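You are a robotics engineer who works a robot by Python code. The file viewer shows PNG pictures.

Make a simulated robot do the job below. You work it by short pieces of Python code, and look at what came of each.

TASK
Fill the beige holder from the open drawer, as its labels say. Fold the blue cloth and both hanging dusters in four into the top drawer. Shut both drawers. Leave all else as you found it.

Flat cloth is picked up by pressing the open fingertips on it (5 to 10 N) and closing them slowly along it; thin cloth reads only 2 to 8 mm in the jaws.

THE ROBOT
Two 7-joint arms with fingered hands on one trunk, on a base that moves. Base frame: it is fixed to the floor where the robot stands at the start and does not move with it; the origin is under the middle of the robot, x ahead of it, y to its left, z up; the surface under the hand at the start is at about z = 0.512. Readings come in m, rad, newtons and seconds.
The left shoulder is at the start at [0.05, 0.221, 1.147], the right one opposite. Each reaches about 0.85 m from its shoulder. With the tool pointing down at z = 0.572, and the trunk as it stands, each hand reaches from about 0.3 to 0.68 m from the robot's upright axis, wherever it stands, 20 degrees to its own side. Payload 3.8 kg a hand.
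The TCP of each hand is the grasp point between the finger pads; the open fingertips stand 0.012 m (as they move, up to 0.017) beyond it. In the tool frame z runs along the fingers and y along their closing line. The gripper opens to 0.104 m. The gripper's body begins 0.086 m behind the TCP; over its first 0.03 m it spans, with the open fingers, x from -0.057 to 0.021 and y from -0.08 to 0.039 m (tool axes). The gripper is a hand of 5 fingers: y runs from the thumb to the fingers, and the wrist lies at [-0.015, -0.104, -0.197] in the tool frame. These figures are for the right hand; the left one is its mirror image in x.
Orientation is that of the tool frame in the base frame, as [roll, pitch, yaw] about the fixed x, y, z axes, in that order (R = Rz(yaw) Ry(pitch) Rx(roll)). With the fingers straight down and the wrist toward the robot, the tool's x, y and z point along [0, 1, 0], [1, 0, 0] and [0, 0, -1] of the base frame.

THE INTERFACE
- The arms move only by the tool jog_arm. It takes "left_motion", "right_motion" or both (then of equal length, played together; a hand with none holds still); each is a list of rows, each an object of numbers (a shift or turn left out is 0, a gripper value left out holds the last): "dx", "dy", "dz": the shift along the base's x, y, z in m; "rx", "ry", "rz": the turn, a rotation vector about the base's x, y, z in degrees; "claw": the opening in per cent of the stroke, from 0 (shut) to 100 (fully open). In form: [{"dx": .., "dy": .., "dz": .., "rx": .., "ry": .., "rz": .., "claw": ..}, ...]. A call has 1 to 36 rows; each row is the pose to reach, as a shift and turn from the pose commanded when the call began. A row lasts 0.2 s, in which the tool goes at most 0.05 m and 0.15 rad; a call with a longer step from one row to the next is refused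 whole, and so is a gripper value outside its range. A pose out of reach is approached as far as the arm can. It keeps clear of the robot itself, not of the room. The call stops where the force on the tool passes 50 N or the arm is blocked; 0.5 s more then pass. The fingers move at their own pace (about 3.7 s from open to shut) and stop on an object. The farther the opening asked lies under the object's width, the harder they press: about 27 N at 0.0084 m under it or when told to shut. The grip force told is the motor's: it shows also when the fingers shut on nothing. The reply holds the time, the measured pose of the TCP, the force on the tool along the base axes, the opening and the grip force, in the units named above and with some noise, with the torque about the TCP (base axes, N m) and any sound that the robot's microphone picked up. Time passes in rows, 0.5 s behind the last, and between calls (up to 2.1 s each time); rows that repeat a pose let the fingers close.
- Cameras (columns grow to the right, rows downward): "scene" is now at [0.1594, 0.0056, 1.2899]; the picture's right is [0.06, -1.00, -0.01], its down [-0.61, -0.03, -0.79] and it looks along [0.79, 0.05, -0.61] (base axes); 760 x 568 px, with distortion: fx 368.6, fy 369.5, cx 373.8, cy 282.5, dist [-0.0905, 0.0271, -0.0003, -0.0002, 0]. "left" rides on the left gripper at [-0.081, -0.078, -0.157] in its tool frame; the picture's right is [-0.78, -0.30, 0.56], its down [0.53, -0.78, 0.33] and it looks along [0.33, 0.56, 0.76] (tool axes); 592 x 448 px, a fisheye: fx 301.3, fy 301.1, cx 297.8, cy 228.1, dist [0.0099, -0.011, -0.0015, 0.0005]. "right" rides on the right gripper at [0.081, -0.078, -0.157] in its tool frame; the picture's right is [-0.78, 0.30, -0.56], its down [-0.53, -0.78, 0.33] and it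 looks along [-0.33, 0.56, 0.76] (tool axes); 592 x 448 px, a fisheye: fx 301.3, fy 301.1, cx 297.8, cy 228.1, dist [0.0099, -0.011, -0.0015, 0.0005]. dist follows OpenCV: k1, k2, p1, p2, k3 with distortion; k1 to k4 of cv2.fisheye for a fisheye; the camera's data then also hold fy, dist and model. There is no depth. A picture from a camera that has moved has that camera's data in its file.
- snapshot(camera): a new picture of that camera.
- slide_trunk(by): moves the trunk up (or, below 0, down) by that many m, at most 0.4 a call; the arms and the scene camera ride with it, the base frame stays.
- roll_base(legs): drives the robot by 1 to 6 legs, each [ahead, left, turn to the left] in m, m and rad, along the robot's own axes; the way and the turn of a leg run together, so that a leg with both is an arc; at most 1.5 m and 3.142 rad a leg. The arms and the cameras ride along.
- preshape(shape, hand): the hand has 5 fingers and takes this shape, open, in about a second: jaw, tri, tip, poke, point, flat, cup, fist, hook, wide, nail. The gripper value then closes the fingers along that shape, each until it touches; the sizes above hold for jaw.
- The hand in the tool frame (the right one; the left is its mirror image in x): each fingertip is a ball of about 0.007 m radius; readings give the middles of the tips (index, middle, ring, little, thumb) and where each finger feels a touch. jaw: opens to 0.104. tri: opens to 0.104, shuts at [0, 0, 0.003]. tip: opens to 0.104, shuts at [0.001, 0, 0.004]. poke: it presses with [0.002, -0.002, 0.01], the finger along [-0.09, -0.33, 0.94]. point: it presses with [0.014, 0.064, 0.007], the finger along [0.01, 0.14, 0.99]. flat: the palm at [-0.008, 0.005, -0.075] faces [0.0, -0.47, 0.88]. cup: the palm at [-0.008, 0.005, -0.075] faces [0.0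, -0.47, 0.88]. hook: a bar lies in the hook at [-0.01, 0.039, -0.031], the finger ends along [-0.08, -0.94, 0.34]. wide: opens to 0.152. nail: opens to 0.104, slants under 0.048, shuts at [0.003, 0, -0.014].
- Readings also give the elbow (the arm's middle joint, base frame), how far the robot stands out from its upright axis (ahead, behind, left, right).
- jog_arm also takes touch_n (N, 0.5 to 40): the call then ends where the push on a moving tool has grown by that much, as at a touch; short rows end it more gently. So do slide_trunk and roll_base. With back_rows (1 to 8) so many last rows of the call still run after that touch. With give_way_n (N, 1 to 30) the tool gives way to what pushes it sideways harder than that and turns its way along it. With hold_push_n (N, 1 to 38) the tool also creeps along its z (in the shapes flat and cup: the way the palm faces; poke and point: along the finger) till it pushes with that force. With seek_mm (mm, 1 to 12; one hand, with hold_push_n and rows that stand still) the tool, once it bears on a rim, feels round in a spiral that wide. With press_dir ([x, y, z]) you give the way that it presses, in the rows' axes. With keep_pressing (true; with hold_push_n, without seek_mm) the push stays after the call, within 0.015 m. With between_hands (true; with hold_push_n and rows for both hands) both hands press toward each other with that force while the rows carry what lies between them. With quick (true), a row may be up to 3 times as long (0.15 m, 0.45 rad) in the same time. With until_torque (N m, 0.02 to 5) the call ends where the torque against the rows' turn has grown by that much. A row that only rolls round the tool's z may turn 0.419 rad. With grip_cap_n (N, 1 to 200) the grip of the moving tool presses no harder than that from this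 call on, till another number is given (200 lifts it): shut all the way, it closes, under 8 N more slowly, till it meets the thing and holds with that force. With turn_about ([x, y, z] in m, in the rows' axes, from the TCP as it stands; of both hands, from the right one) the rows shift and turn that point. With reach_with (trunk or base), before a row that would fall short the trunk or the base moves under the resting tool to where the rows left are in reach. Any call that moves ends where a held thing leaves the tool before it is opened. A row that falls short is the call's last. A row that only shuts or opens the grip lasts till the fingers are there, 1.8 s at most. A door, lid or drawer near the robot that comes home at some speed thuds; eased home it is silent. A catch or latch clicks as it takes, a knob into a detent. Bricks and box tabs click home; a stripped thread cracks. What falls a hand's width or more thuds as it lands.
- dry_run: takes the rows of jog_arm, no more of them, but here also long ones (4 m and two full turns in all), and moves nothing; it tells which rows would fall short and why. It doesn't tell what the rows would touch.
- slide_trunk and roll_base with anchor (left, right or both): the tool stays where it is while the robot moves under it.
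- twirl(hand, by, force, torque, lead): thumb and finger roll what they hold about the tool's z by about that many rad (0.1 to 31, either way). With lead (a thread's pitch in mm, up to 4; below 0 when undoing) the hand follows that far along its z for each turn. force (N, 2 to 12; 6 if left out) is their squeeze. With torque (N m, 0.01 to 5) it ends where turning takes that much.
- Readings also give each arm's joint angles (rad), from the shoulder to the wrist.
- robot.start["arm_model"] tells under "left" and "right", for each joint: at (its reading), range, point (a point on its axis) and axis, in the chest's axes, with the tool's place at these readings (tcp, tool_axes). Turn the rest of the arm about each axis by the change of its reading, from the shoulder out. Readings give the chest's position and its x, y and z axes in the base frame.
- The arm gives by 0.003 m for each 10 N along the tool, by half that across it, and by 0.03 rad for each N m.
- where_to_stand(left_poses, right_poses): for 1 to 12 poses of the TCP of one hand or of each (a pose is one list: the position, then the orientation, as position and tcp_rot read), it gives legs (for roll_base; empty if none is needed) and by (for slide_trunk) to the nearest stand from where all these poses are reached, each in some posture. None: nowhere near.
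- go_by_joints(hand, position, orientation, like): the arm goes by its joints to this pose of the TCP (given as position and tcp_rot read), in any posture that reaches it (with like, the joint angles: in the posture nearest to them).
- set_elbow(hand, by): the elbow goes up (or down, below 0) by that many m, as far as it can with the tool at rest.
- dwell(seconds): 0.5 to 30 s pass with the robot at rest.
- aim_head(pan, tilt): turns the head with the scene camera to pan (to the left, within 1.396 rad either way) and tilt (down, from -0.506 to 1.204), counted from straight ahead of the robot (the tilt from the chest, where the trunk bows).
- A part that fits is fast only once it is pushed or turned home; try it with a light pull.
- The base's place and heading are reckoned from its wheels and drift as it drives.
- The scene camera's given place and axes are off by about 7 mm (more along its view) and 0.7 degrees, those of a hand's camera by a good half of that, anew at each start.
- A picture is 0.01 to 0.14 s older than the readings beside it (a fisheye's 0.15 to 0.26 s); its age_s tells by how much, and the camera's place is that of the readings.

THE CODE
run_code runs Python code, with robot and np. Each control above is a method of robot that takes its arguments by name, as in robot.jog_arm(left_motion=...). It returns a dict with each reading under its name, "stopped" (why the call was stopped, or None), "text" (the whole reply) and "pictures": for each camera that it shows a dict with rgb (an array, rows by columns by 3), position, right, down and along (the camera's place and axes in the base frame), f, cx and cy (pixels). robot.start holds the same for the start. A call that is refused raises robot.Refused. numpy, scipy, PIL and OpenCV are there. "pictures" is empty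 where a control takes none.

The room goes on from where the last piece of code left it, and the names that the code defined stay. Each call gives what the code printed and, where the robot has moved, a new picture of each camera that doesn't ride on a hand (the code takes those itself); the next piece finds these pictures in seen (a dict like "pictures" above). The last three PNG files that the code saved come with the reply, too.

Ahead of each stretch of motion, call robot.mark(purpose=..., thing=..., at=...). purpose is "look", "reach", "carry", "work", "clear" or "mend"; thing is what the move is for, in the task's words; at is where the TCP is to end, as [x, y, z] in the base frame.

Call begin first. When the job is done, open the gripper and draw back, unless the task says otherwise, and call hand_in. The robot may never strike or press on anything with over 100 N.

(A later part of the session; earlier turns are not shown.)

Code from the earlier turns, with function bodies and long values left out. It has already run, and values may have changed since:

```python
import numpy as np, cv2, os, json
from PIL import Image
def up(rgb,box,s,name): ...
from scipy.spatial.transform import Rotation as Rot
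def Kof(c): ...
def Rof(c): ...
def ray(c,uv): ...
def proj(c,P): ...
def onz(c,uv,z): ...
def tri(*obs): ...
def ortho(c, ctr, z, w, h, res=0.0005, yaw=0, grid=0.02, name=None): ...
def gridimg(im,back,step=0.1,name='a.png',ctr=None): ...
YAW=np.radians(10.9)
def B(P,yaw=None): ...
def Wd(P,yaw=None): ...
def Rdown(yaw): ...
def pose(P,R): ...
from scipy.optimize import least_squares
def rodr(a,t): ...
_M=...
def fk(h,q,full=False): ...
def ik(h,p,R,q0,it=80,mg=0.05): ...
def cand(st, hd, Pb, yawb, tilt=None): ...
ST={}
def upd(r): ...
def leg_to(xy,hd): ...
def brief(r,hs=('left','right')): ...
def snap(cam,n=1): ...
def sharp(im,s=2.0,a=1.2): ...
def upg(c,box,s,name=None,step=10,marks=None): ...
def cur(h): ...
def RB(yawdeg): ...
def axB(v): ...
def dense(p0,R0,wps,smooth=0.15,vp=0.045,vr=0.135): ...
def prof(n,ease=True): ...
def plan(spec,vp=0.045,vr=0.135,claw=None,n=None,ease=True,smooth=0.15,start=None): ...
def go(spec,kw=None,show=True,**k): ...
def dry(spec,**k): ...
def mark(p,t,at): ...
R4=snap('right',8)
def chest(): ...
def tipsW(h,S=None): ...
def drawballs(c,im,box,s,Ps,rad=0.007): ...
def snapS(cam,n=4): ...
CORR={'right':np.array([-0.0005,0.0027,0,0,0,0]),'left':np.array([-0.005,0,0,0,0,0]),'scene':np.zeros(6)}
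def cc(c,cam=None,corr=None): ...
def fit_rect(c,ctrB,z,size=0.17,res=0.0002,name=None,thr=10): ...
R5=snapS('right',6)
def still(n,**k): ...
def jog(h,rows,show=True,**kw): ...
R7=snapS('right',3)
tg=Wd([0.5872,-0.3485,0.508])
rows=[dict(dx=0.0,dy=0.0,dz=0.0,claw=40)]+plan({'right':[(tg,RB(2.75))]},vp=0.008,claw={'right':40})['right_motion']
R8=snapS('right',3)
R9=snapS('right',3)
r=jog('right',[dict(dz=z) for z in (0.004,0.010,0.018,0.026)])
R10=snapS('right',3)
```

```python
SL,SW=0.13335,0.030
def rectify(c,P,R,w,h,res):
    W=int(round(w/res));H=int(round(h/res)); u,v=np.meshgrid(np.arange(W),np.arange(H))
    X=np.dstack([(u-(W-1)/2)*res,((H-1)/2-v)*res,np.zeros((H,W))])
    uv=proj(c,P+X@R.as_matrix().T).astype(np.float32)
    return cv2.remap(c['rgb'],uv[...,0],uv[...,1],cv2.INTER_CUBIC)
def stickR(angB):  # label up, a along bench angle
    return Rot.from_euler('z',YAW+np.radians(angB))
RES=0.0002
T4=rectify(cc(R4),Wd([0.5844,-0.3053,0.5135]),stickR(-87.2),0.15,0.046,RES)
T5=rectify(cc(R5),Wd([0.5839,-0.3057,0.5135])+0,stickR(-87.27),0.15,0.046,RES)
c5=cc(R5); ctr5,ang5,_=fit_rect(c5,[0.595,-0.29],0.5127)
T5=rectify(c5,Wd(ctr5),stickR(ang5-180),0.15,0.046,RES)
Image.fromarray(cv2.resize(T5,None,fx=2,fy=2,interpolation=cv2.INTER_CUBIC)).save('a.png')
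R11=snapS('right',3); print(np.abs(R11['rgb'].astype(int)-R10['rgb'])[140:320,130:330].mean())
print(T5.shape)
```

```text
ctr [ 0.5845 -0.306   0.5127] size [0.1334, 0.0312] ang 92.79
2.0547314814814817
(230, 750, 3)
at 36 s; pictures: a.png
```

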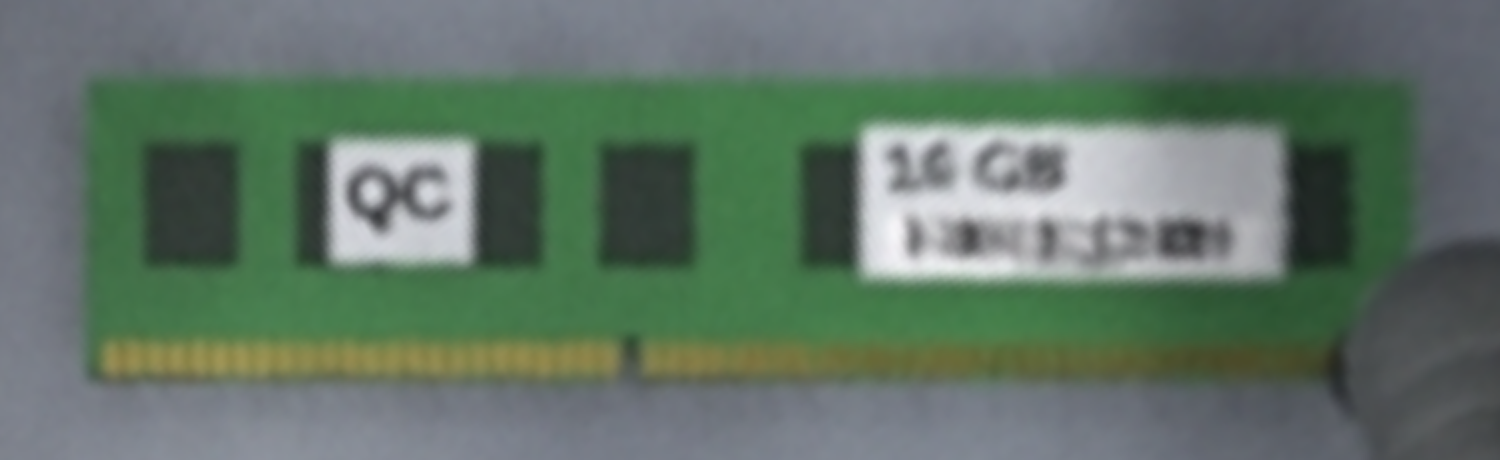

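```python
KP=np.array([(147,145),(238,265),(238,145),(147,265),(315,145),(315,265),(475,140),(475,265),(542,145),(542,265),(600,145),(600,265),(693,145),(693,265),(630,335),(802,145),(802,265),(860,278),(860,130),(1285,130),(1285,278),(1350,150),(1350,265),(400,200)])/2
def match_pts(c,P,R,sr=25,hs=20,thr=0.75):
    pad=40; im=rectify(c,P,R,0.15+2*pad*RES,0.046+2*pad*RES,RES); X=[];U=[];Sx=[]
    im=cv2.GaussianBlur(im,(0,0),1.5); T=cv2.GaussianBlur(T5,(0,0),1.5)
    for x,y in KP.astype(int):
        t=T[y-hs:y+hs+1,x-hs:x+hs+1]; w=im[y+pad-hs-sr:y+pad+hs+sr+1,x+pad-hs-sr:x+pad+hs+sr+1]
        m=cv2.matchTemplate(w,t,cv2.TM_CCOEFF_NORMED); _,s,_,(i,j)=cv2.minMaxLoc(m)
        if s<thr or min(i,j)==0 or max(i,j)==2*sr: continue
        sub=lambda a,b,c_:0.5*(a-c_)/(a-2*b+c_-1e-9)
        dx=i-sr+sub(*m[j,i-1:i+2]); dy=j-sr+sub(*m[j-1:j+2,i])
        Xm=np.array([(x-374.5-0.5)*RES,(114.5-y)*RES,0]); X.append(Xm); U.append(proj(c,P+R.apply(Xm+[dx*RES,-dy*RES,0]))); Sx.append(s)
    return np.array(X),np.array(U)
def solve_pose(obs,P,R,prior=(0.02,0.5)):
    def f(x):
        Rn=Rot.from_rotvec(x[3:])*R
        return np.concatenate([(proj(c,P+x[:3]+Rn.apply(X))-U).ravel() for c,X,U in obs]+[0.3*x[:3]/prior[0],0.3*x[3:]/prior[1]])
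    s=least_squares(f,np.zeros(6),loss='soft_l1',f_scale=0.4,x_scale=[.001]*3+[.01]*3); return P+s.x[:3],Rot.from_rotvec(s.x[3:])*R,np.median(np.abs(s.fun[:-6]))
def stick_pose(c,P,R,corners=None,name=None,prior=(0.02,0.5)):
    if corners is not None:
        X=np.array([k[0] for k in corners],float);U=np.array([k[1] for k in corners],float); P,R,e=solve_pose([(c,X,U)],P,R,prior)
    for sr in (30,15,8):
        X,U=match_pts(c,P,R,sr)
        if len(X)<5: print('few',len(X)); break
        P,R,e=solve_pose([(c,X,U)],P,R,prior)
    print('pts',len(X),'res',round(float(e),2))
    if name: Image.fromarray(rectify(c,P,R,0.16,0.07,RES)).save(name)
    return P,R
def in_tool(h,P,R,S=None):
    S=S or ST; p=np.array(S[h+'_position']); Rt=Rot.from_euler('xyz',S[h+'_tcp_rot']); return Rt.inv().apply(P-p),Rt.inv()*R
def from_tool(h,P,R,S=None):
    S=S or ST; p=np.array(S[h+'_position']); Rt=Rot.from_euler('xyz',S[h+'_tcp_rot']); return p+Rt.apply(P),Rt*R
NOMR=(np.array([0.045,-0.001,-0.009]),Rot.from_matrix(np.array([[-1,0,0],[0,1,0],[0,0,-1.]]).T))
P,R=from_tool('right',*NOMR)
P,R=stick_pose(cc(R11),P,R,corners=[((-SL/2,SW/2,0),(173,147.5)),((-SL/2,-SW/2,0),(139.5,182)),((SL/2,-SW/2,0),(321,318))],name='a.png')
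GR=in_tool('right',P,R); print(GR[0],np.degrees((GR[1]*NOMR[1].inv()).as_rotvec()))
# hand-over search
NOML=(np.array([-0.003,0.0,0.009]),Rot.from_matrix(np.array([[-1,0,0],[0,0,-1],[0,-1,0.]]).T))
def tool_for(Ps,Rs,G): Rt=Rs*G[1].inv(); return Ps-Rt.apply(G[0]),Rt
def ikw(h,p,R,q0,ch=None):
    cp,cR=ch or chest(); q,e=ik(h,cR.T@(p-cp),cR.T@R.as_matrix(),q0); pts=fk(h,q,True)[2]; return q,e,B(cp+pts@cR.T)
def follow(h,wps,q0=None,start=None,ch=None,n=25):
    p0,R0=start or cur(h); q=np.array(q0 if q0 is not None else ST[h+'_joint angles']); PP,RR,_=dense(p0,R0,wps); worst=0;mm=9;ze=9
    for i in np.linspace(0,399,n).astype(int):
        q,e,pts=ikw(h,PP[i],RR[int(i)],q,ch); worst=max(worst,e); rg=_M[h]['rg']; mm=min(mm,np.minimum(q-rg[:,0],rg[:,1]-q).min()); ze=min(ze,pts[3,2])
    return q,worst,mm,ze,pts
def HO(posB,yaw,tilt,roll=0): # w direction at bench yaw, top edge raised by tilt
    return Wd(posB),Rot.from_euler('z',YAW+np.radians(yaw-90))*Rot.from_euler('x',np.radians(tilt))*Rot.from_euler('y',np.radians(roll))
for posB in [(0.80,0.12,0.91),(0.85,0.10,0.91),(0.85,0.16,0.91)]:
  for yaw in (45,60,75,90):
    for tilt in (20,40):
        Ps,Rs=HO(posB,yaw,tilt); pr,Rr=tool_for(Ps,Rs,NOMR); pl,Rl=tool_for(Ps,Rs,NOML)
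        qr,er,mr,zr,ptr=follow('right',[(Wd([0.59,-0.33,0.70]),RB(3)),(Wd([0.62,-0.22,0.89]),RB(15)),(pr,Rr)],n=14)
        ql,el,ml,zl,ptl=follow('left',[(pl,Rl)],n=8)
        print(posB,yaw,tilt,'R',round(er,3),round(mr,2),qr.round(1),ptr[3].round(2),'L',round(el,3),round(ml,2),ql.round(1),ptl[3].round(2))
```

```text
pts 24 res 0.13
[ 0.0427  0.0019 -0.0105] [-0.3064  3.0907  3.9759]
(0.8, 0.12, 0.91) 45 20 R 0.053 0.05 [-0.3  1.9  0.9  2.4  1.4 -0.6  0.6] [ 0.56 -0.32  1.06] L 0.0 0.19 [ 2.   0.5 -1.4  1.6  2.2 -1.6  2. ] [0.73 0.52 1.  ]
(0.8, 0.12, 0.91) 45 40 R 0.067 0.05 [-0.3  1.8  0.7  2.5  0.6 -0.2  1.1] [ 0.54 -0.33  1.03] L 0.0 0.19 [ 2.1  0.5 -1.4  1.7  2.  -1.7  2.1] [0.74 0.49 1.04]
(0.8, 0.12, 0.91) 60 20 R 0.043 0.05 [-0.6  1.9  1.2  2.3  1.9 -0.6 -0. ] [ 0.58 -0.32  1.05] L 0.0 0.19 [ 2.   0.7 -1.3  1.8  2.1 -1.4  2.3] [0.71 0.55 1.  ]
(0.8, 0.12, 0.91) 60 40 R 0.049 0.05 [-0.5  1.8  0.9  2.4  2.2 -0.2 -0.6] [ 0.54 -0.33  1.02] L 0.0 0.19 [ 2.1  0.5 -1.4  1.8  1.9 -1.7  2.4] [0.73 0.51 1.03]
(0.8, 0.12, 0.91) 75 20 R 0.035 0.05 [-0.8  2.   1.3  2.1  2.3 -0.7 -0.6] [ 0.61 -0.31  1.04] L 0.0 0.19 [ 2.   0.8 -1.3  2.   2.  -1.3  2.6] [0.7  0.57 1.  ]
(0.8, 0.12, 0.91) 75 40 R 0.036 0.05 [-0.9  1.9  1.2  2.2  2.8 -0.4 -1.2] [ 0.58 -0.32  1.01] L 0.0 0.19 [ 2.1  0.6 -1.3  1.9  1.9 -1.6  2.7] [0.73 0.52 1.03]
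(0.8, 0.12, 0.91) 90 20 R 0.03 0.05 [-0.9  2.1  1.4  2.   2.5 -0.9 -0.9] [ 0.64 -0.28  1.04] L 0.0 0.08 [ 2.   0.8 -1.3  2.2  1.9 -1.2  2.9] [0.69 0.58 1.  ]
(0.8, 0.12, 0.91) 90 40 R 0.028 0.05 [-1.1  2.   1.5  2.   2.8 -0.7 -1.3] [ 0.62 -0.3   1.  ] L 0.0 0.05 [ 2.4  0.6 -1.7  2.   2.1 -1.4  3. ] [0.7  0.53 1.1 ]
(0.85, 0.1, 0.91) 45 20 R 0.039 0.05 [-0.7  1.9  1.2  2.3  1.5 -0.6  0.4] [ 0.58 -0.32  1.04] L 0.0 0.19 [ 2.   0.4 -1.4  1.4  2.1 -1.7  1.9] [0.75 0.47 1.  ]
(0.85, 0.1, 0.91) 45 40 R 0.048 0.05 [-0.6  1.7  1.   2.4  0.8 -0.2  0.9] [ 0.54 -0.34  1.01] L 0.0 0.19 [ 2.1  0.3 -1.4  1.5  1.9 -1.7  2. ] [0.75 0.46 1.04]
(0.85, 0.1, 0.91) 60 20 R 0.033 0.05 [-0.8  2.   1.4  2.1  2.  -0.6 -0.2] [ 0.6  -0.31  1.03] L 0.0 0.19 [ 2.   0.5 -1.3  1.6  2.1 -1.5  2.2] [0.73 0.51 1.  ]
(0.85, 0.1, 0.91) 60 40 R 0.035 0.05 [-0.9  1.8  1.2  2.2  2.5 -0.3 -0.9] [ 0.56 -0.33  1.01] L 0.0 0.19 [ 2.1  0.4 -1.4  1.6  1.9 -1.7  2.3] [0.74 0.47 1.03]
(0.85, 0.1, 0.91) 75 20 R 0.027 0.05 [-0.9  2.1  1.4  1.9  2.3 -0.8 -0.7] [ 0.63 -0.3   1.03] L 0.0 0.19 [ 1.9  0.6 -1.3  1.8  2.  -1.4  2.5] [0.72 0.54 1.  ]
(0.85, 0.1, 0.91) 75 40 R 0.028 0.05 [-1.1  1.9  1.4  2.   2.8 -0.6 -1.3] [ 0.6  -0.31  1.  ] L 0.0 0.19 [ 2.1  0.4 -1.3  1.7  1.9 -1.6  2.6] [0.74 0.49 1.03]
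(0.85, 0.1, 0.91) 90 20 R 0.025 0.05 [-1.   2.2  1.4  1.7  2.5 -1.  -1. ] [ 0.66 -0.27  1.03] L 0.0 0.16 [ 1.9  0.7 -1.3  1.9  1.9 -1.3  2.8] [0.71 0.55 1.  ]
(0.85, 0.1, 0.91) 90 40 R 0.023 0.05 [-1.1  2.1  1.5  1.8  2.8 -0.9 -1.3] [ 0.64 -0.29  1.  ] L 0.0 0.06 [ 2.1  0.5 -1.3  1.8  1.8 -1.6  2.9] [0.74 0.49 1.03]
(0.85, 0.16, 0.91) 45 20 R 0.048 0.05 [-0.6  2.1  1.1  2.2  1.3 -0.6  0.7] [ 0.62 -0.28  1.08] L 0.0 0.19 [ 2.   0.6 -1.4  1.5  2.2 -1.7  1.8] [0.73 0.52 1.  ]
(0.85, 0.16, 0.91) 45 40 R 0.061 0.05 [-0.7  2.   1.   2.4  0.3 -0.4  1.5] [ 0.6  -0.31  1.04] L 0.0 0.19 [ 2.1  0.5 -1.4  1.6  1.9 -1.8  1.9] [0.73 0.51 1.03]
(0.85, 0.16, 0.91) 60 20 R 0.042 0.05 [-0.8  2.1  1.3  2.1  1.8 -0.5  0. ] [ 0.64 -0.28  1.06] L 0.0 0.19 [ 2.   0.7 -1.3  1.7  2.1 -1.5  2.1] [0.71 0.55 1.  ]
(0.85, 0.16, 0.91) 60 40 R 0.046 0.05 [-0.4  2.1  0.7  2.2  1.4  0.1  0.4] [ 0.61 -0.29  1.09] L 0.0 0.19 [ 2.1  0.6 -1.4  1.7  1.9 -1.7  2.2] [0.72 0.52 1.03]
(0.85, 0.16, 0.91) 75 20 R 0.035 0.05 [-0.9  2.2  1.4  1.9  2.2 -0.7 -0.5] [ 0.66 -0.27  1.04] L 0.0 0.19 [ 2.   0.8 -1.3  1.8  2.1 -1.4  2.4] [0.69 0.58 1.  ]
(0.85, 0.16, 0.91) 75 40 R 0.037 0.05 [-1.   2.1  1.4  2.   2.8 -0.4 -1.2] [ 0.64 -0.29  1.01] L 0.0 0.19 [ 2.1  0.6 -1.4  1.8  1.9 -1.7  2.5] [0.72 0.54 1.03]
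(0.85, 0.16, 0.91) 90 20 R 0.03 0.05 [-1.   2.3  1.5  1.7  2.5 -0.9 -0.9] [ 0.69 -0.24  1.03] L 0.0 0.19 [ 2.   0.9 -1.3  2.   1.9 -1.3  2.7] [0.68 0.6  1.  ]
(0.85, 0.16, 0.91) 90 40 R 0.03 0.05 [-1.1  2.2  1.5  1.8  2.8 -0.7 -1.3] [ 0.67 -0.27  1.  ] L 0.0 0.15 [ 2.1  0.6 -1.3  1.9  1.9 -1.6  2.9] [0.71 0.54 1.03]
at 36 s; pictures: a.png
```

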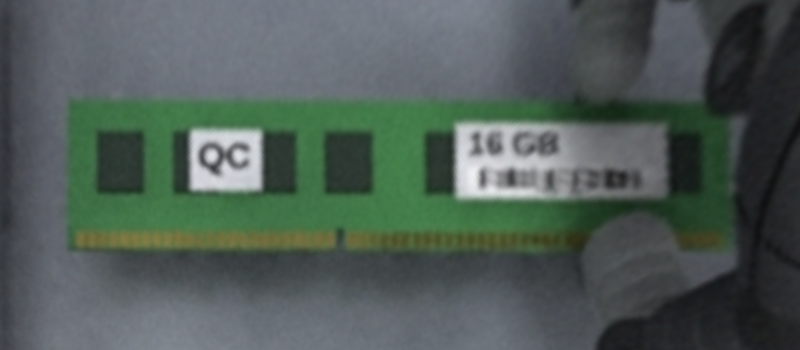

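```python
mark("carry","16 GB memory stick",Wd([0.587,-0.349,0.62]))
r=upd(robot.slide_trunk(by=0.09)); brief(r); cp,cR=chest(); print(B(cp),[B(cp+cR@_M[h]['pt'][1]) for h in ('left','right')])
for posB,yaw,tilt in [((0.85,0.12,0.885),60,30),((0.85,0.12,0.885),50,30),((0.83,0.12,0.885),60,20)]:
    Ps,Rs=HO(posB,yaw,tilt); pr,Rr=tool_for(Ps,Rs,GR); pl,Rl=tool_for(Ps,Rs,NOML)
    wr=[(Wd([0.615,-0.37,0.86]),RB(3)),(Wd([0.76,-0.27,0.90]),RB(15)),(pr,Rr)]
    qr,er,mr,zr,ptr=follow('right',wr,n=30); ql,el,ml,zl,ptl=follow('left',[(pl,Rl)],n=8)
    print(posB,yaw,tilt,'R',round(er,3),round(mr,2),qr.round(1),ptr[3].round(2),'L',round(el,3),round(ml,2),ql.round(1),ptl[3].round(2))
    dry({'right':wr,'left':[(pl,Rl)]})
```

```text
t 38.1 stopped: None
  left B [0.8471 0.2924 0.969 ] rot [ 3.14  -0.003  1.77 ] F [-0.6, -0.1, 0.2] w 0.1037 gf 0.1 elb [0.6347 0.5877 1.0352] q [1.426, 0.826, -0.967, 2.204, 0.941, -1.752, 1.119]
  right B [ 0.5872 -0.3481  0.6175] rot [3.138 0.005 1.81 ] F [-0.2, -0.5, 0.3] w 0.0232 gf 5.0 elb [ 0.237  -0.1649  0.9001] q [-0.649, 0.319, 0.801, 1.84, 1.271, -0.899, -0.894]
  extra {'right_touch': [[-0.0023, 0.0145, -0.0083], None, None, None, [0.003, -0.0161, -0.0086]]}
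[0.3881 0.1682 1.1013] [array([0.4266, 0.3895, 1.0934]), array([ 0.4275, -0.0527,  1.0934])]
(0.85, 0.12, 0.885) 60 30 R 0.002 0.05 [-1.1  2.1  1.   2.   2.8 -0.1 -1.4] [ 0.6  -0.29  1.12] L 0.0 0.09 [ 1.2  0.3 -0.8  1.5  1.3 -1.8  2. ] [0.68 0.45 0.96]
20 rows: every row is in reach
left fingertips at the last pose, as now bent (base frame): [[0.826, 0.31, 0.84], [0.81, 0.315, 0.838], [0.795, 0.324, 0.839], [0.786, 0.343, 0.851], [0.801, 0.257, 0.941]]
right fingertips at the last pose, as now bent (base frame): [[0.854, 0.28, 0.9], [0.851, 0.239, 0.929], [0.864, 0.228, 0.934], [0.874, 0.222, 0.939], [0.846, 0.245, 0.881]]
(0.85, 0.12, 0.885) 50 30 R 0.0 0.05 [-1.1  2.1  1.   2.1  0.2 -0.1  1.2] [ 0.59 -0.3   1.12] L 0.0 0.08 [ 1.3  0.2 -0.9  1.4  1.4 -1.9  1.8] [0.69 0.44 0.97]
20 rows: every row is in reach
left fingertips at the last pose, as now bent (base frame): [[0.831, 0.307, 0.84], [0.816, 0.315, 0.838], [0.803, 0.326, 0.839], [0.797, 0.347, 0.851], [0.797, 0.259, 0.941]]
right fingertips at the last pose, as now bent (base frame): [[0.854, 0.272, 0.9], [0.843, 0.233, 0.929], [0.854, 0.22, 0.934], [0.863, 0.212, 0.939], [0.84, 0.24, 0.881]]
(0.83, 0.12, 0.885) 60 20 R 0.0 0.19 [-1.   2.2  0.9  2.   1.9 -0.2 -0.4] [ 0.6  -0.28  1.15] L 0.0 0.11 [ 1.1  0.4 -0.8  1.6  1.5 -1.8  2. ] [0.66 0.47 0.94]
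20 rows: every row is in reach
left fingertips at the last pose, as now bent (base frame): [[0.803, 0.298, 0.834], [0.787, 0.303, 0.833], [0.772, 0.312, 0.833], [0.764, 0.333, 0.843], [0.785, 0.262, 0.944]]
right fingertips at the last pose, as now bent (base frame): [[0.835, 0.278, 0.897], [0.834, 0.242, 0.932], [0.847, 0.233, 0.939], [0.857, 0.227, 0.944], [0.826, 0.241, 0.885]]
at 38 s; pictures: scene
```

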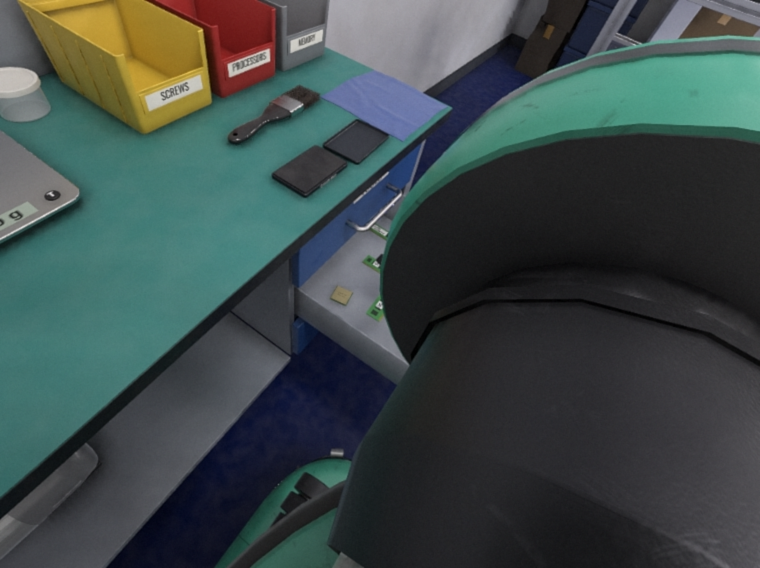

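```python
L4=snapS('left',6)
HOP=HO((0.82,0.13,0.905),70,15)
Ps,Rs=HOP; pr,Rr=tool_for(Ps,Rs,GR); pl,Rl=tool_for(Ps,Rs,NOML); wdir=Rs.apply([0,1,0])
wr=[(Wd([0.615,-0.37,0.87]),RB(3)),(Wd([0.76,-0.26,0.91]),RB(18)),(pr,Rr)]; wl=[(pl+0.04*wdir,Rl)]
qr,er,mr,zr,ptr=follow('right',wr,n=30); ql,el,ml,zl,ptl=follow('left',wl,n=8)
print('R',round(er,3),round(mr,2),qr.round(1),ptr[3].round(2),'L',round(el,3),round(ml,2),ql.round(1),ptl[3].round(2),zl)
d=dry({'right':wr,'left':wl},vp=0.035,vr=0.11)
if d['text'].startswith('every row'):
    mark("carry","16 GB memory stick, to the left hand",pr)
    r=upd(robot.preshape(shape='tri',hand='left')); print(r['left_fingertips'])
    r=go({'right':wr,'left':wl},vp=0.035,vr=0.11,claw={'left':32}); print(r['left_fingertips'])
    r=upd(robot.aim_head(pan=0.2,tilt=0.62))
    L5=snapS('left',4); R12=snapS('right',4); S4=snapS('scene',6)
    Image.fromarray(np.hstack([L4['rgb'],L5['rgb'],R12['rgb']])).save('a.png')
```

```text
R 0.0 0.16 [-1.   2.2  1.   2.   2.2 -0.4 -0.7] [ 0.62 -0.27  1.15] L 0.0 0.13 [ 1.   0.5 -0.7  1.7  1.6 -1.7  2.2] [0.64 0.52 0.94] 0.9360389132061043
26 rows: every row is in reach
left fingertips at the last pose, as now bent (base frame): [[0.793, 0.341, 0.863], [0.776, 0.343, 0.861], [0.76, 0.349, 0.861], [0.748, 0.369, 0.869], [0.782, 0.312, 0.976]]
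right fingertips at the last pose, as now bent (base frame): [[0.822, 0.294, 0.915], [0.827, 0.262, 0.953], [0.842, 0.256, 0.96], [0.854, 0.252, 0.966], [0.82, 0.255, 0.906]]
[[-0.0086, 0.0578, 0.0026], [0.0096, 0.0599, 0.0037], [0.0254, -0.007, -0.0521], [0.0363, -0.009, -0.0559], [0.0001, -0.0584, 0.0015]]
t 44.8 stopped: None
  right B [0.8615 0.1177 0.8973] rot [2.886 0.064 3.032] F [-0.4, -1.0, -0.6] w 0.0232 gf 4.8 elb [ 0.6163 -0.2683  1.1548] q [-0.965, 2.227, 1.019, 1.96, 2.217, -0.435, -0.707]
  left B [0.8334 0.1745 0.9181] rot [-1.834  0.001  2.984] F [0.0, -0.1, -1.0] w 0.0337 gf 0.0 elb [0.6428 0.5402 0.9631] q [1.157, 0.616, -0.829, 1.712, 1.674, -1.602, 2.159]
  extra {'right_touch': [[-0.0021, 0.0141, -0.0071], None, None, None, [0.0015, -0.0159, -0.0085]], "left joints allow a turn about the tool's z of": [4.363, -1.571], "right joints allow a turn about the tool's z of": [0.175, -1.222]}
[[-0.0099, 0.0238, 0.0044], [0.0082, 0.0233, 0.0035], [0.0247, -0.0082, -0.0543], [0.0371, -0.0076, -0.0611], [0.0002, -0.0243, 0.0023]]
at 47 s; pictures: scene, a.png
```

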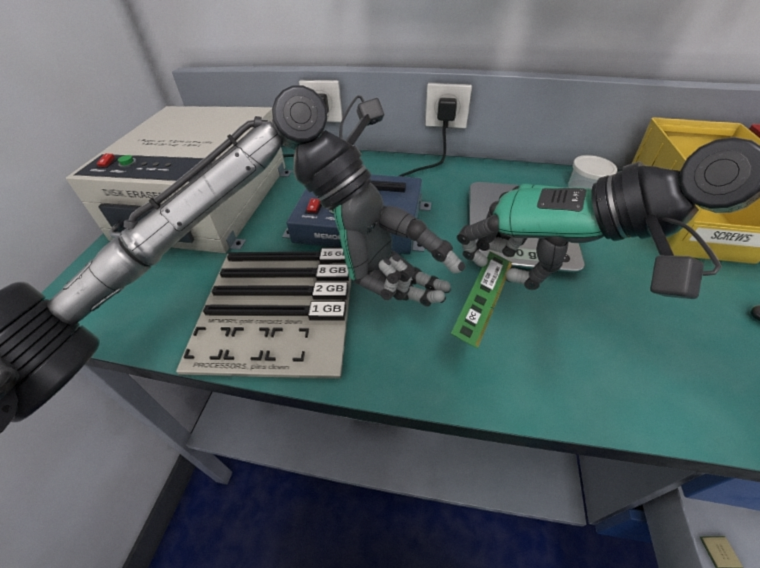

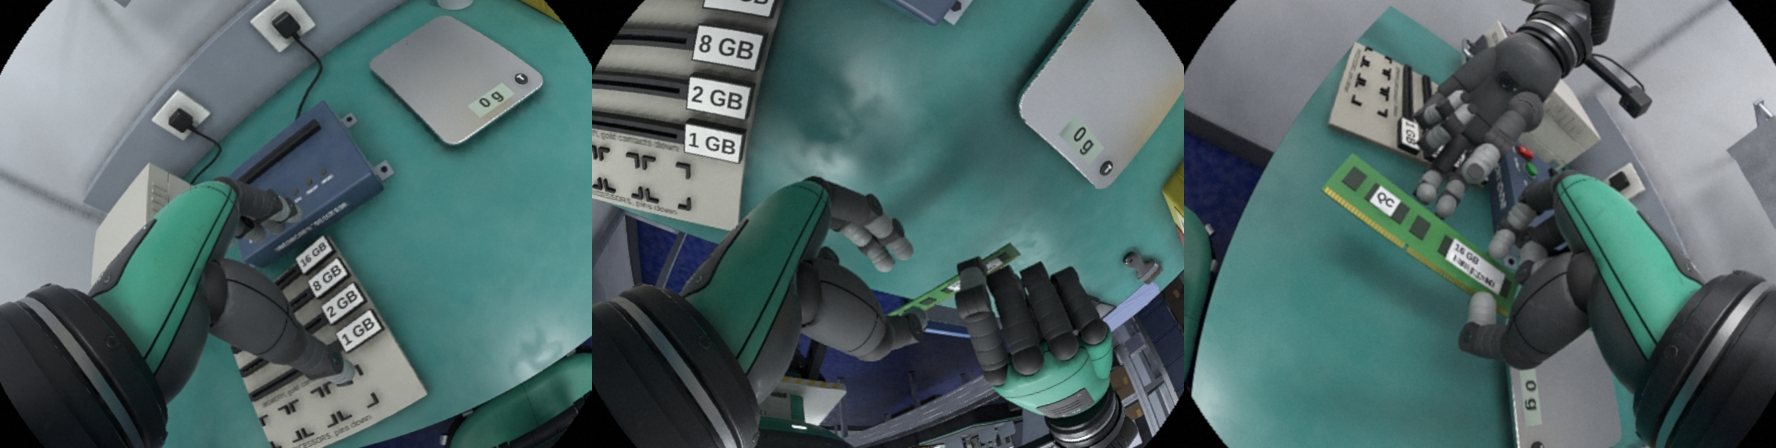

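```python
P,R=stick_pose(cc(R12),*from_tool('right',*GR)); GR=in_tool('right',P,R); print(GR[0],np.degrees((GR[1]*NOMR[1].inv()).as_rotvec()))
SC=np.array([[-1,1,0],[1,1,0],[1,-1,0],[-1,-1,0],[-1,1,0]])*[SL/2,SW/2,0]
def drawpoly(c,im,box,s,Ps,col=(255,255,0)):
    Ps=np.array(Ps); D=np.vstack([np.linspace(Ps[i],Ps[i+1],12) for i in range(len(Ps)-1)])
    cv2.polylines(im,[((proj(c,D)-box[:2])*s*16).astype(np.int32)],False,col,1,cv2.LINE_AA,4); return im
def view(c,box,s,name=None,balls=(),polys=(),gain=1.0):
    box=np.array(box); d=dict(c); d['rgb']=np.clip(255*(c['rgb']/255.)**(1/gain),0,255).astype(np.uint8); im=upg(d,box,s)
    if len(balls): drawballs(c,im,box,s,balls)
    for p in polys: drawpoly(c,im,box,s,p)
    if name: Image.fromarray(im).save(name)
    return im
tl=tipsW('left')[[0,1,4]]; tr=tipsW('right')[[0,4]]
view(cc(L5),(260,210,450,360),6,'a.png',np.vstack([tl,tr]),[P+R.apply(SC)],1.4)
view(cc(R12),(200,120,360,320),5,'b.png',np.vstack([tl,tr]),[P+R.apply(SC)],1.4)
print('stick in left tool',in_tool('left',P,R)[0],np.degrees((in_tool('left',P,R)[1]*NOML[1].inv()).as_rotvec()))
```

```text
pts 24 res 0.16
[ 0.041   0.0009 -0.0098] [0.2409 2.4154 1.9451]
stick in left tool [-0.0043  0.0006  0.0497] [ 0.6152 -1.6243  0.3815]
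at 47 s; pictures: a.png, b.png
```

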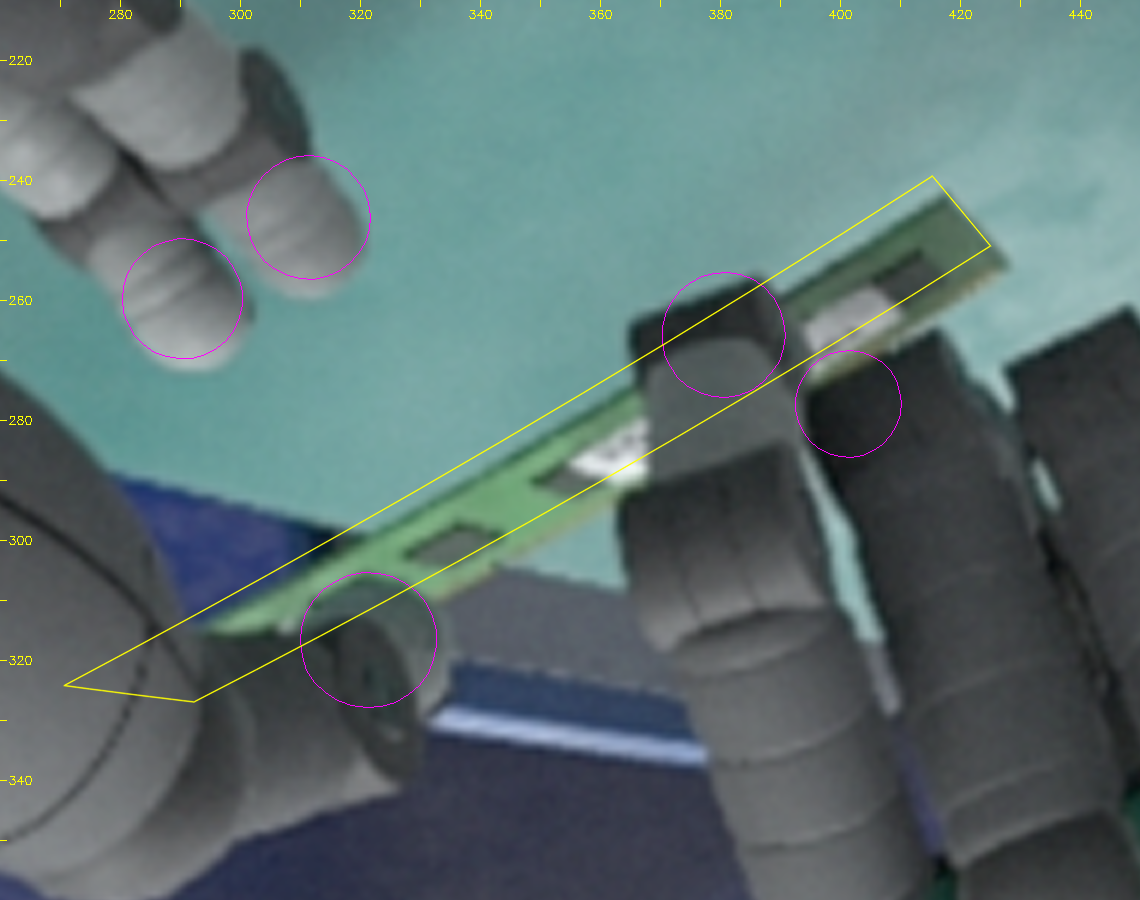

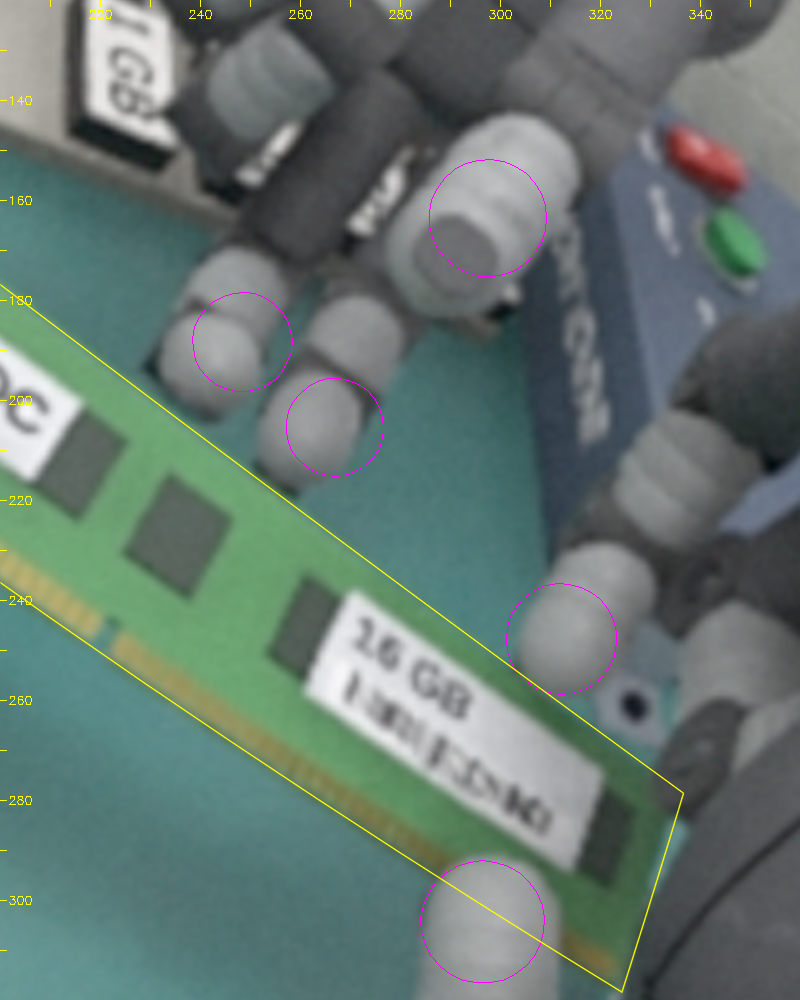

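```python
CORR['left']=np.array([-0.0052,-0.0015,0,0,0,0])
cl,cr=cc(L5),cc(R12)
Xs=P+R.apply(np.array([[SL/2,SW/2,0],[SL/2,-SW/2,0]]))
def f(d): return np.r_[(proj(cr,tl[:2]+d)-[(262,207),(242,192)]).ravel(),(proj(cl,Xs-d)-[(417.9,243),(428.2,254.3)]).ravel()]
s=least_squares(f,np.zeros(3),x_scale=0.001); DLR=s.x; print('left true minus told',DLR,'in stick axes',R.inv().apply(DLR),s.fun)
NOML=(np.array([-0.001,-0.0007,0.0105]),NOML[1])
pl,Rl=tool_for(P-DLR,R,NOML)
mark("reach","16 GB memory stick",pl)
d=dry({'left':[(pl,Rl)]},vp=0.015,claw={'left':16})
r=go({'left':[(pl,Rl)]},vp=0.015,claw={'left':16}); print(r['left_fingertips'])
L6=snapS('left',3); R13=snapS('right',3)
P,R=stick_pose(cc(R13),*from_tool('right',*GR))
tl=tipsW('left')[[0,1,4]]
view(cc(L6),(250,200,440,350),6,'a.png',tl,[P-DLR+R.apply(SC)],1.4)
view(cc(R13),(160,140,360,320),5,'b.png',tl+DLR,[P+R.apply(SC)],1.4)
print('stick in left tool',in_tool('left',P-DLR,R)[0],np.degrees((in_tool('left',P,R)[1]*NOML[1].inv()).as_rotvec()))
```

```text
left true minus told [-0.0018 -0.0015 -0.0037] in stick axes [-0.0016 -0.0026 -0.0031] [-0.3282  1.2807  1.1034 -0.6394  0.9024 -0.2415 -0.0217 -0.1156]
3 rows: every row is in reach
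left fingertips at the last pose, as now bent (base frame): [[0.794, 0.295, 0.886], [0.777, 0.297, 0.886], [0.766, 0.348, 0.931], [0.755, 0.355, 0.932], [0.783, 0.285, 0.933]]
t 47.7 stopped: None
  left B [0.8257 0.1397 0.9094] rot [-1.827  0.016  3.008] F [-0.3, 0.0, -0.7] w 0.0172 gf 0.0 elb [0.6464 0.5263 0.9539] q [1.138, 0.564, -0.862, 1.749, 1.613, -1.536, 2.231]
  extra {'right_touch': [[-0.0017, 0.0137, -0.0077], None, None, None, [0.0018, -0.0161, -0.0075]], "left joints allow a turn about the tool's z of": [4.712, -1.571]}
[[-0.0078, 0.0136, 0.0037], [0.0092, 0.0131, 0.0032], [0.0253, -0.0068, -0.0563], [0.0368, -0.0085, -0.0621], [-0.0009, -0.0132, 0.0018]]
pts 23 res 0.2
stick in left tool [-0.0011 -0.0012  0.0103] [0.579  0.0008 0.0067]
at 48 s; pictures: scene, a.png, b.png
```

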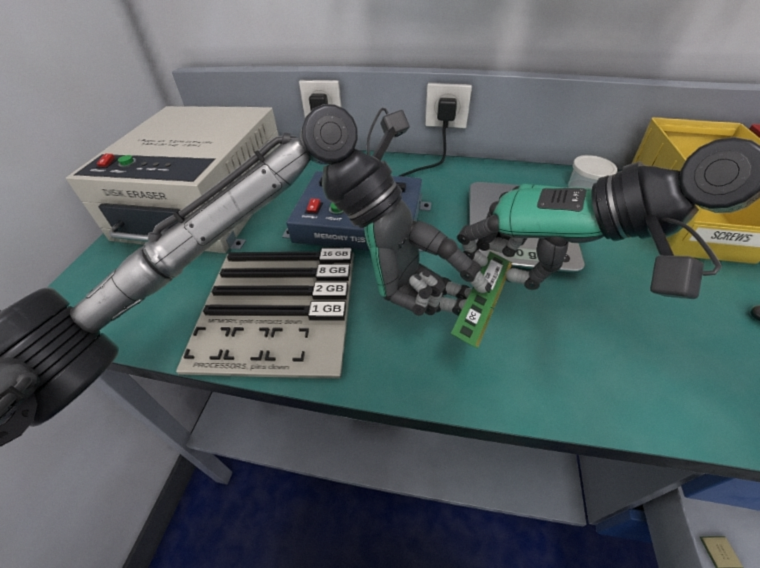

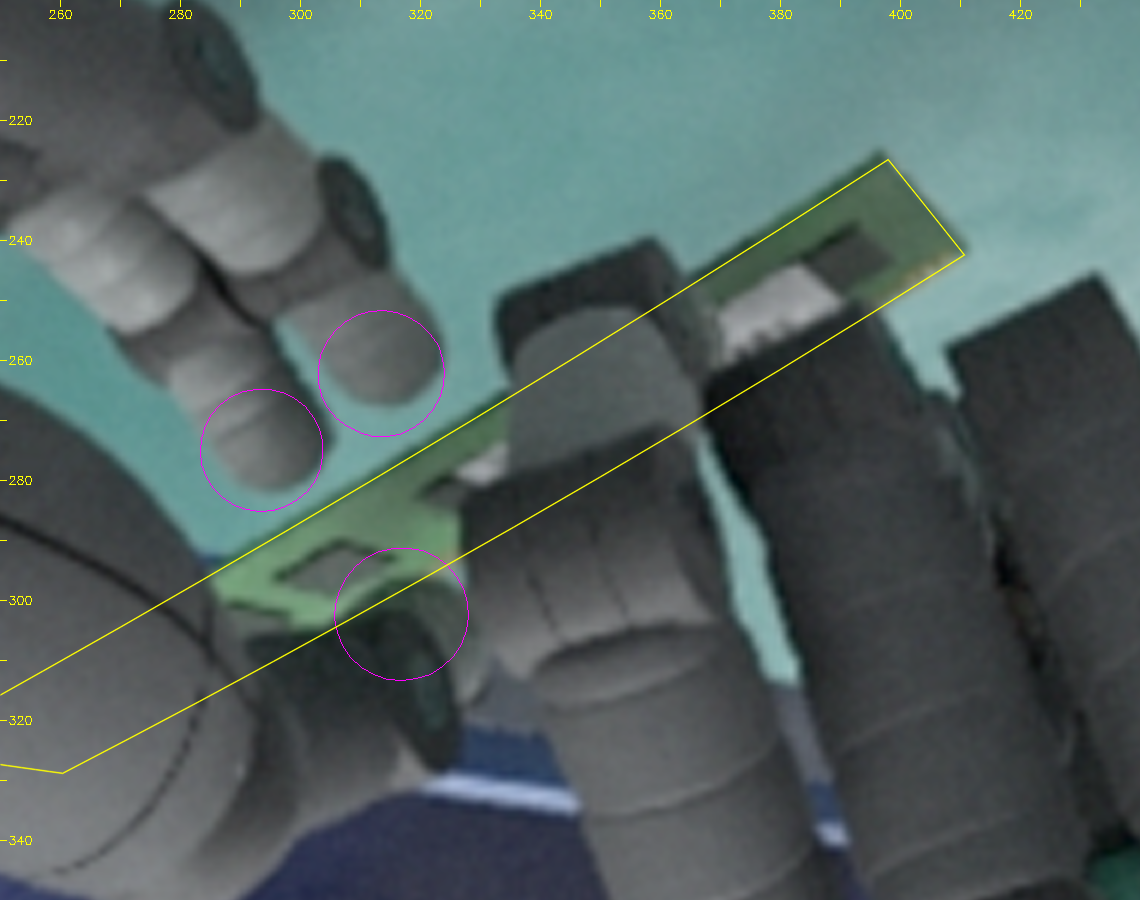

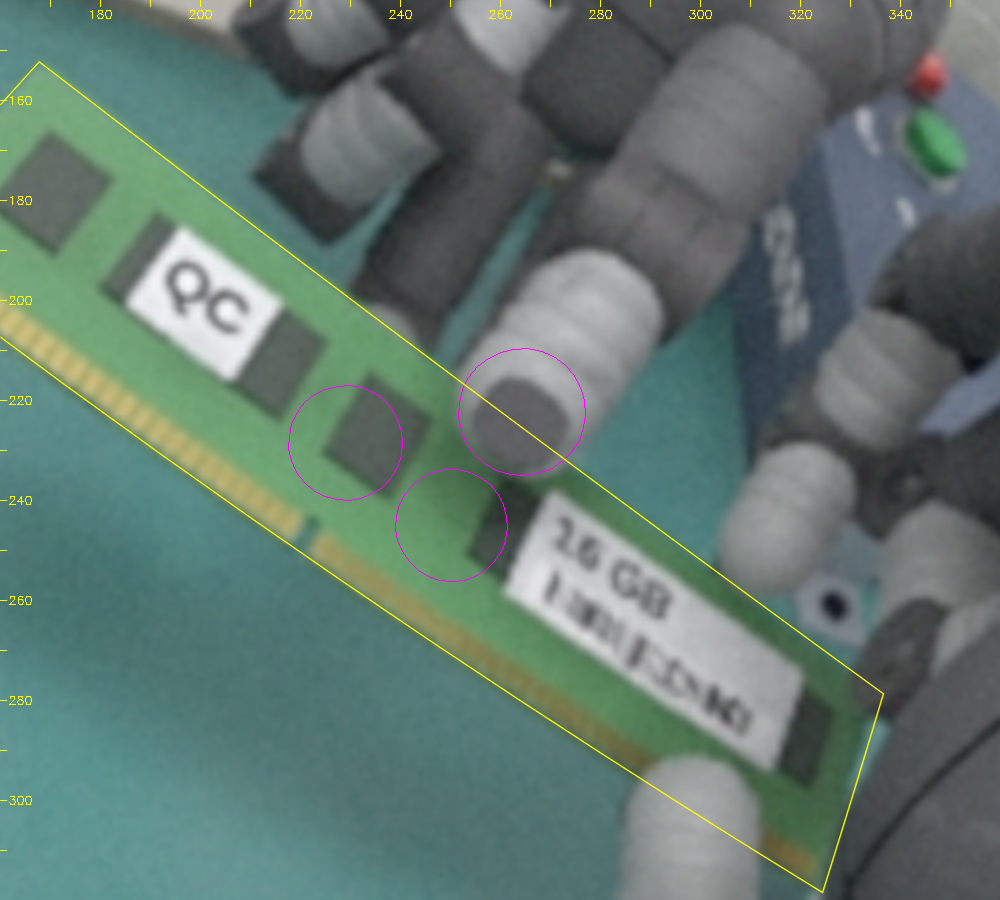

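```python
r=jog('left',still(2,claw=0),grip_cap_n=20); print(r['left_fingertips'],r['right_wrist_force'],r['right_grip_width'])
L7=snapS('left',3); R14=snapS('right',3)
P,R=stick_pose(cc(R14),*from_tool('right',*GR))
print('stick in left tool',in_tool('left',P-DLR,R)[0],np.degrees((in_tool('left',P,R)[1]*NOML[1].inv()).as_rotvec()))
tl=tipsW('left')[[0,1,4]]
view(cc(L7),(250,200,440,350),6,'a.png',tl,[P-DLR+R.apply(SC)],1.4);
```

```text
t 49.4 stopped: None
  left B [0.8261 0.14   0.9096] rot [-1.827  0.017  3.01 ] F [0.4, -1.1, -0.6] w 0.0003 gf 20.5 elb [0.6461 0.5272 0.9539] q [1.14, 0.564, -0.862, 1.747, 1.613, -1.536, 2.231]
  extra {'left_mean force': [-0.2, -0.41, -0.79], 'left_touch': [[-0.0068, 0.0015, 0.0037], [0.009, 0.0014, 0.0031], None, None, [0.0004, -0.0023, 0.0015]], 'right_mean force': [-0.45, -0.71, -0.59], 'right_touch': [[-0.0022, 0.014, -0.0079], None, None, None, [0.0019, -0.0163, -0.0081]], "left joints allow a turn about the tool's z of": [4.712, -1.571]}
[[-0.0077, 0.0065, 0.0037], [0.0097, 0.0059, 0.0042], [0.025, -0.0065, -0.061], [0.0356, -0.0085, -0.0684], [0.0001, -0.0064, 0.0021]] [-1.2, -0.1, -0.8] 0.0231
pts 22 res 0.18
stick in left tool [-0.0004 -0.0015  0.0103] [ 1.0197  0.5298 -0.7552]
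at 49 s; pictures: scene, a.png
```

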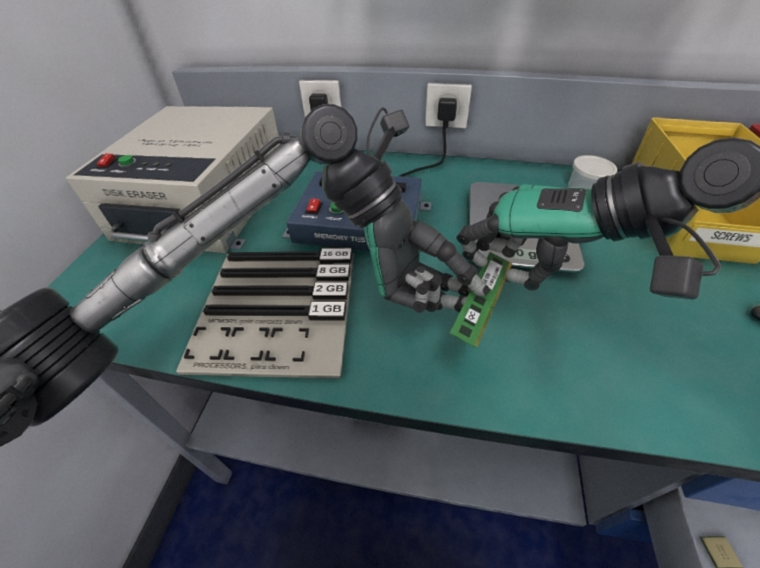

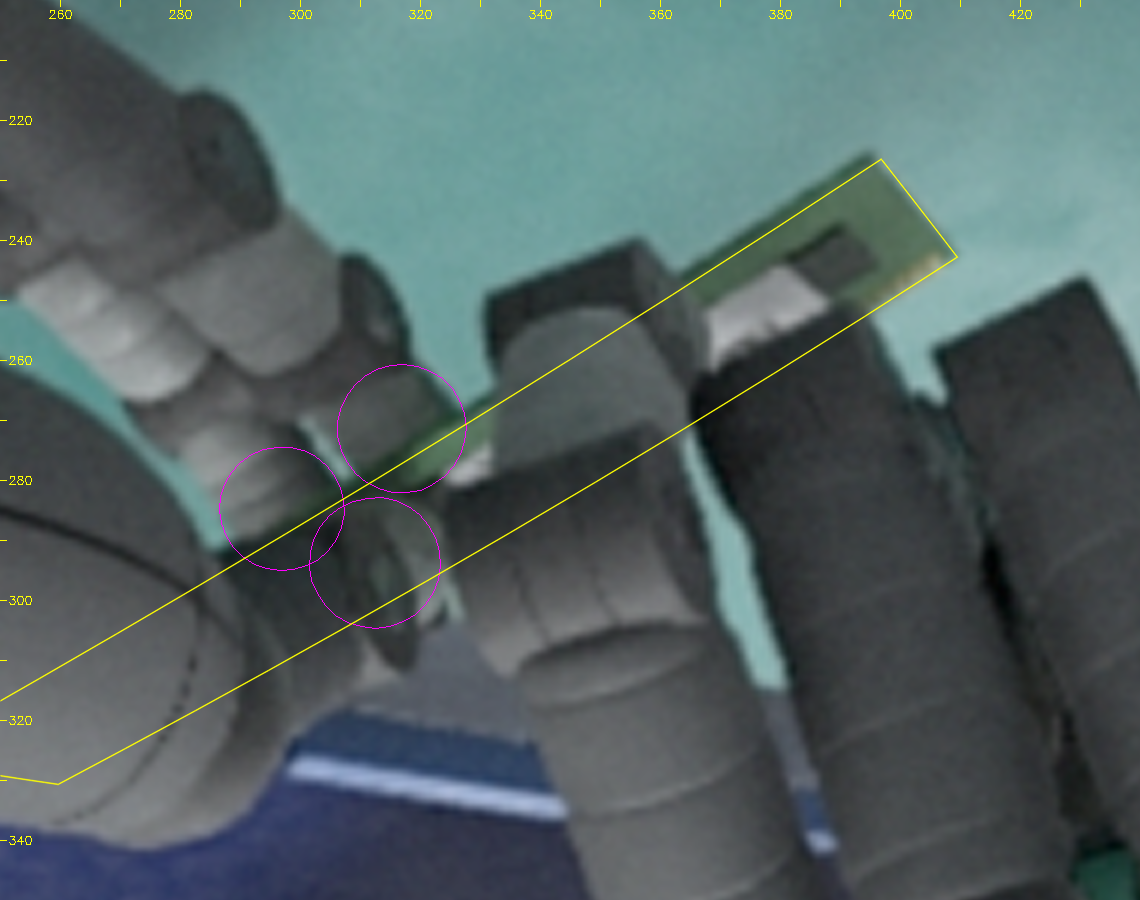

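```python
mark("clear","16 GB memory stick",ST['right_position'])
r=jog('right',still(1,claw=41)); print(r['left_touch'],r['left_grip_width'])
L8=snapS('left',3); R15=snapS('right',3); S5=snapS('scene',8)
P,R=stick_pose(cc(R15),P,R)
GL=in_tool('left',P-DLR,R); print('stick in left tool',GL[0],np.degrees((GL[1]*NOML[1].inv()).as_rotvec()))
view(cc(L8),(250,200,440,350),5,'a.png',[],[P-DLR+R.apply(SC)],1.4)
HY=YAW+np.radians(9)
ims=[ortho(cc(c),Wd([0.83,0.39]),0.835,0.26,0.26,res=0.0004,yaw=HY)[0] for c in (L4,L5,S5)]
Image.fromarray((255*(np.hstack(ims)/255.)**0.7).astype(np.uint8)).save('b.png')
view(cc(L5),(0,0,200,240),5,'c.png',gain=1.6);
```

```text
t 50.9 stopped: None
  right B [0.8616 0.1178 0.8973] rot [2.886 0.064 3.032] F [-0.4, -0.8, -0.5] w 0.0426 gf 0.0 elb [ 0.6164 -0.2684  1.1551] q [-0.965, 2.227, 1.019, 1.96, 2.215, -0.435, -0.707]
  extra {'left_mean force': [-0.04, -0.26, -0.85], 'left_touch': [[-0.0075, 0.0023, 0.0034], [0.0089, 0.0012, 0.0035], None, None, [0.0018, -0.0023, 0.0027]], 'right_mean force': [-0.56, -0.63, -0.6], "right joints allow a turn about the tool's z of": [0.175, -1.222]}
[[-0.0075, 0.0023, 0.0034], [0.0089, 0.0012, 0.0035], None, None, [0.0018, -0.0023, 0.0027]] 0.0004
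pts 22 res 0.21
stick in left tool [-0.0006 -0.001   0.0103] [ 3.0089  0.2668 -1.633 ]
at 51 s; pictures: scene, a.png, b.png, c.png
```

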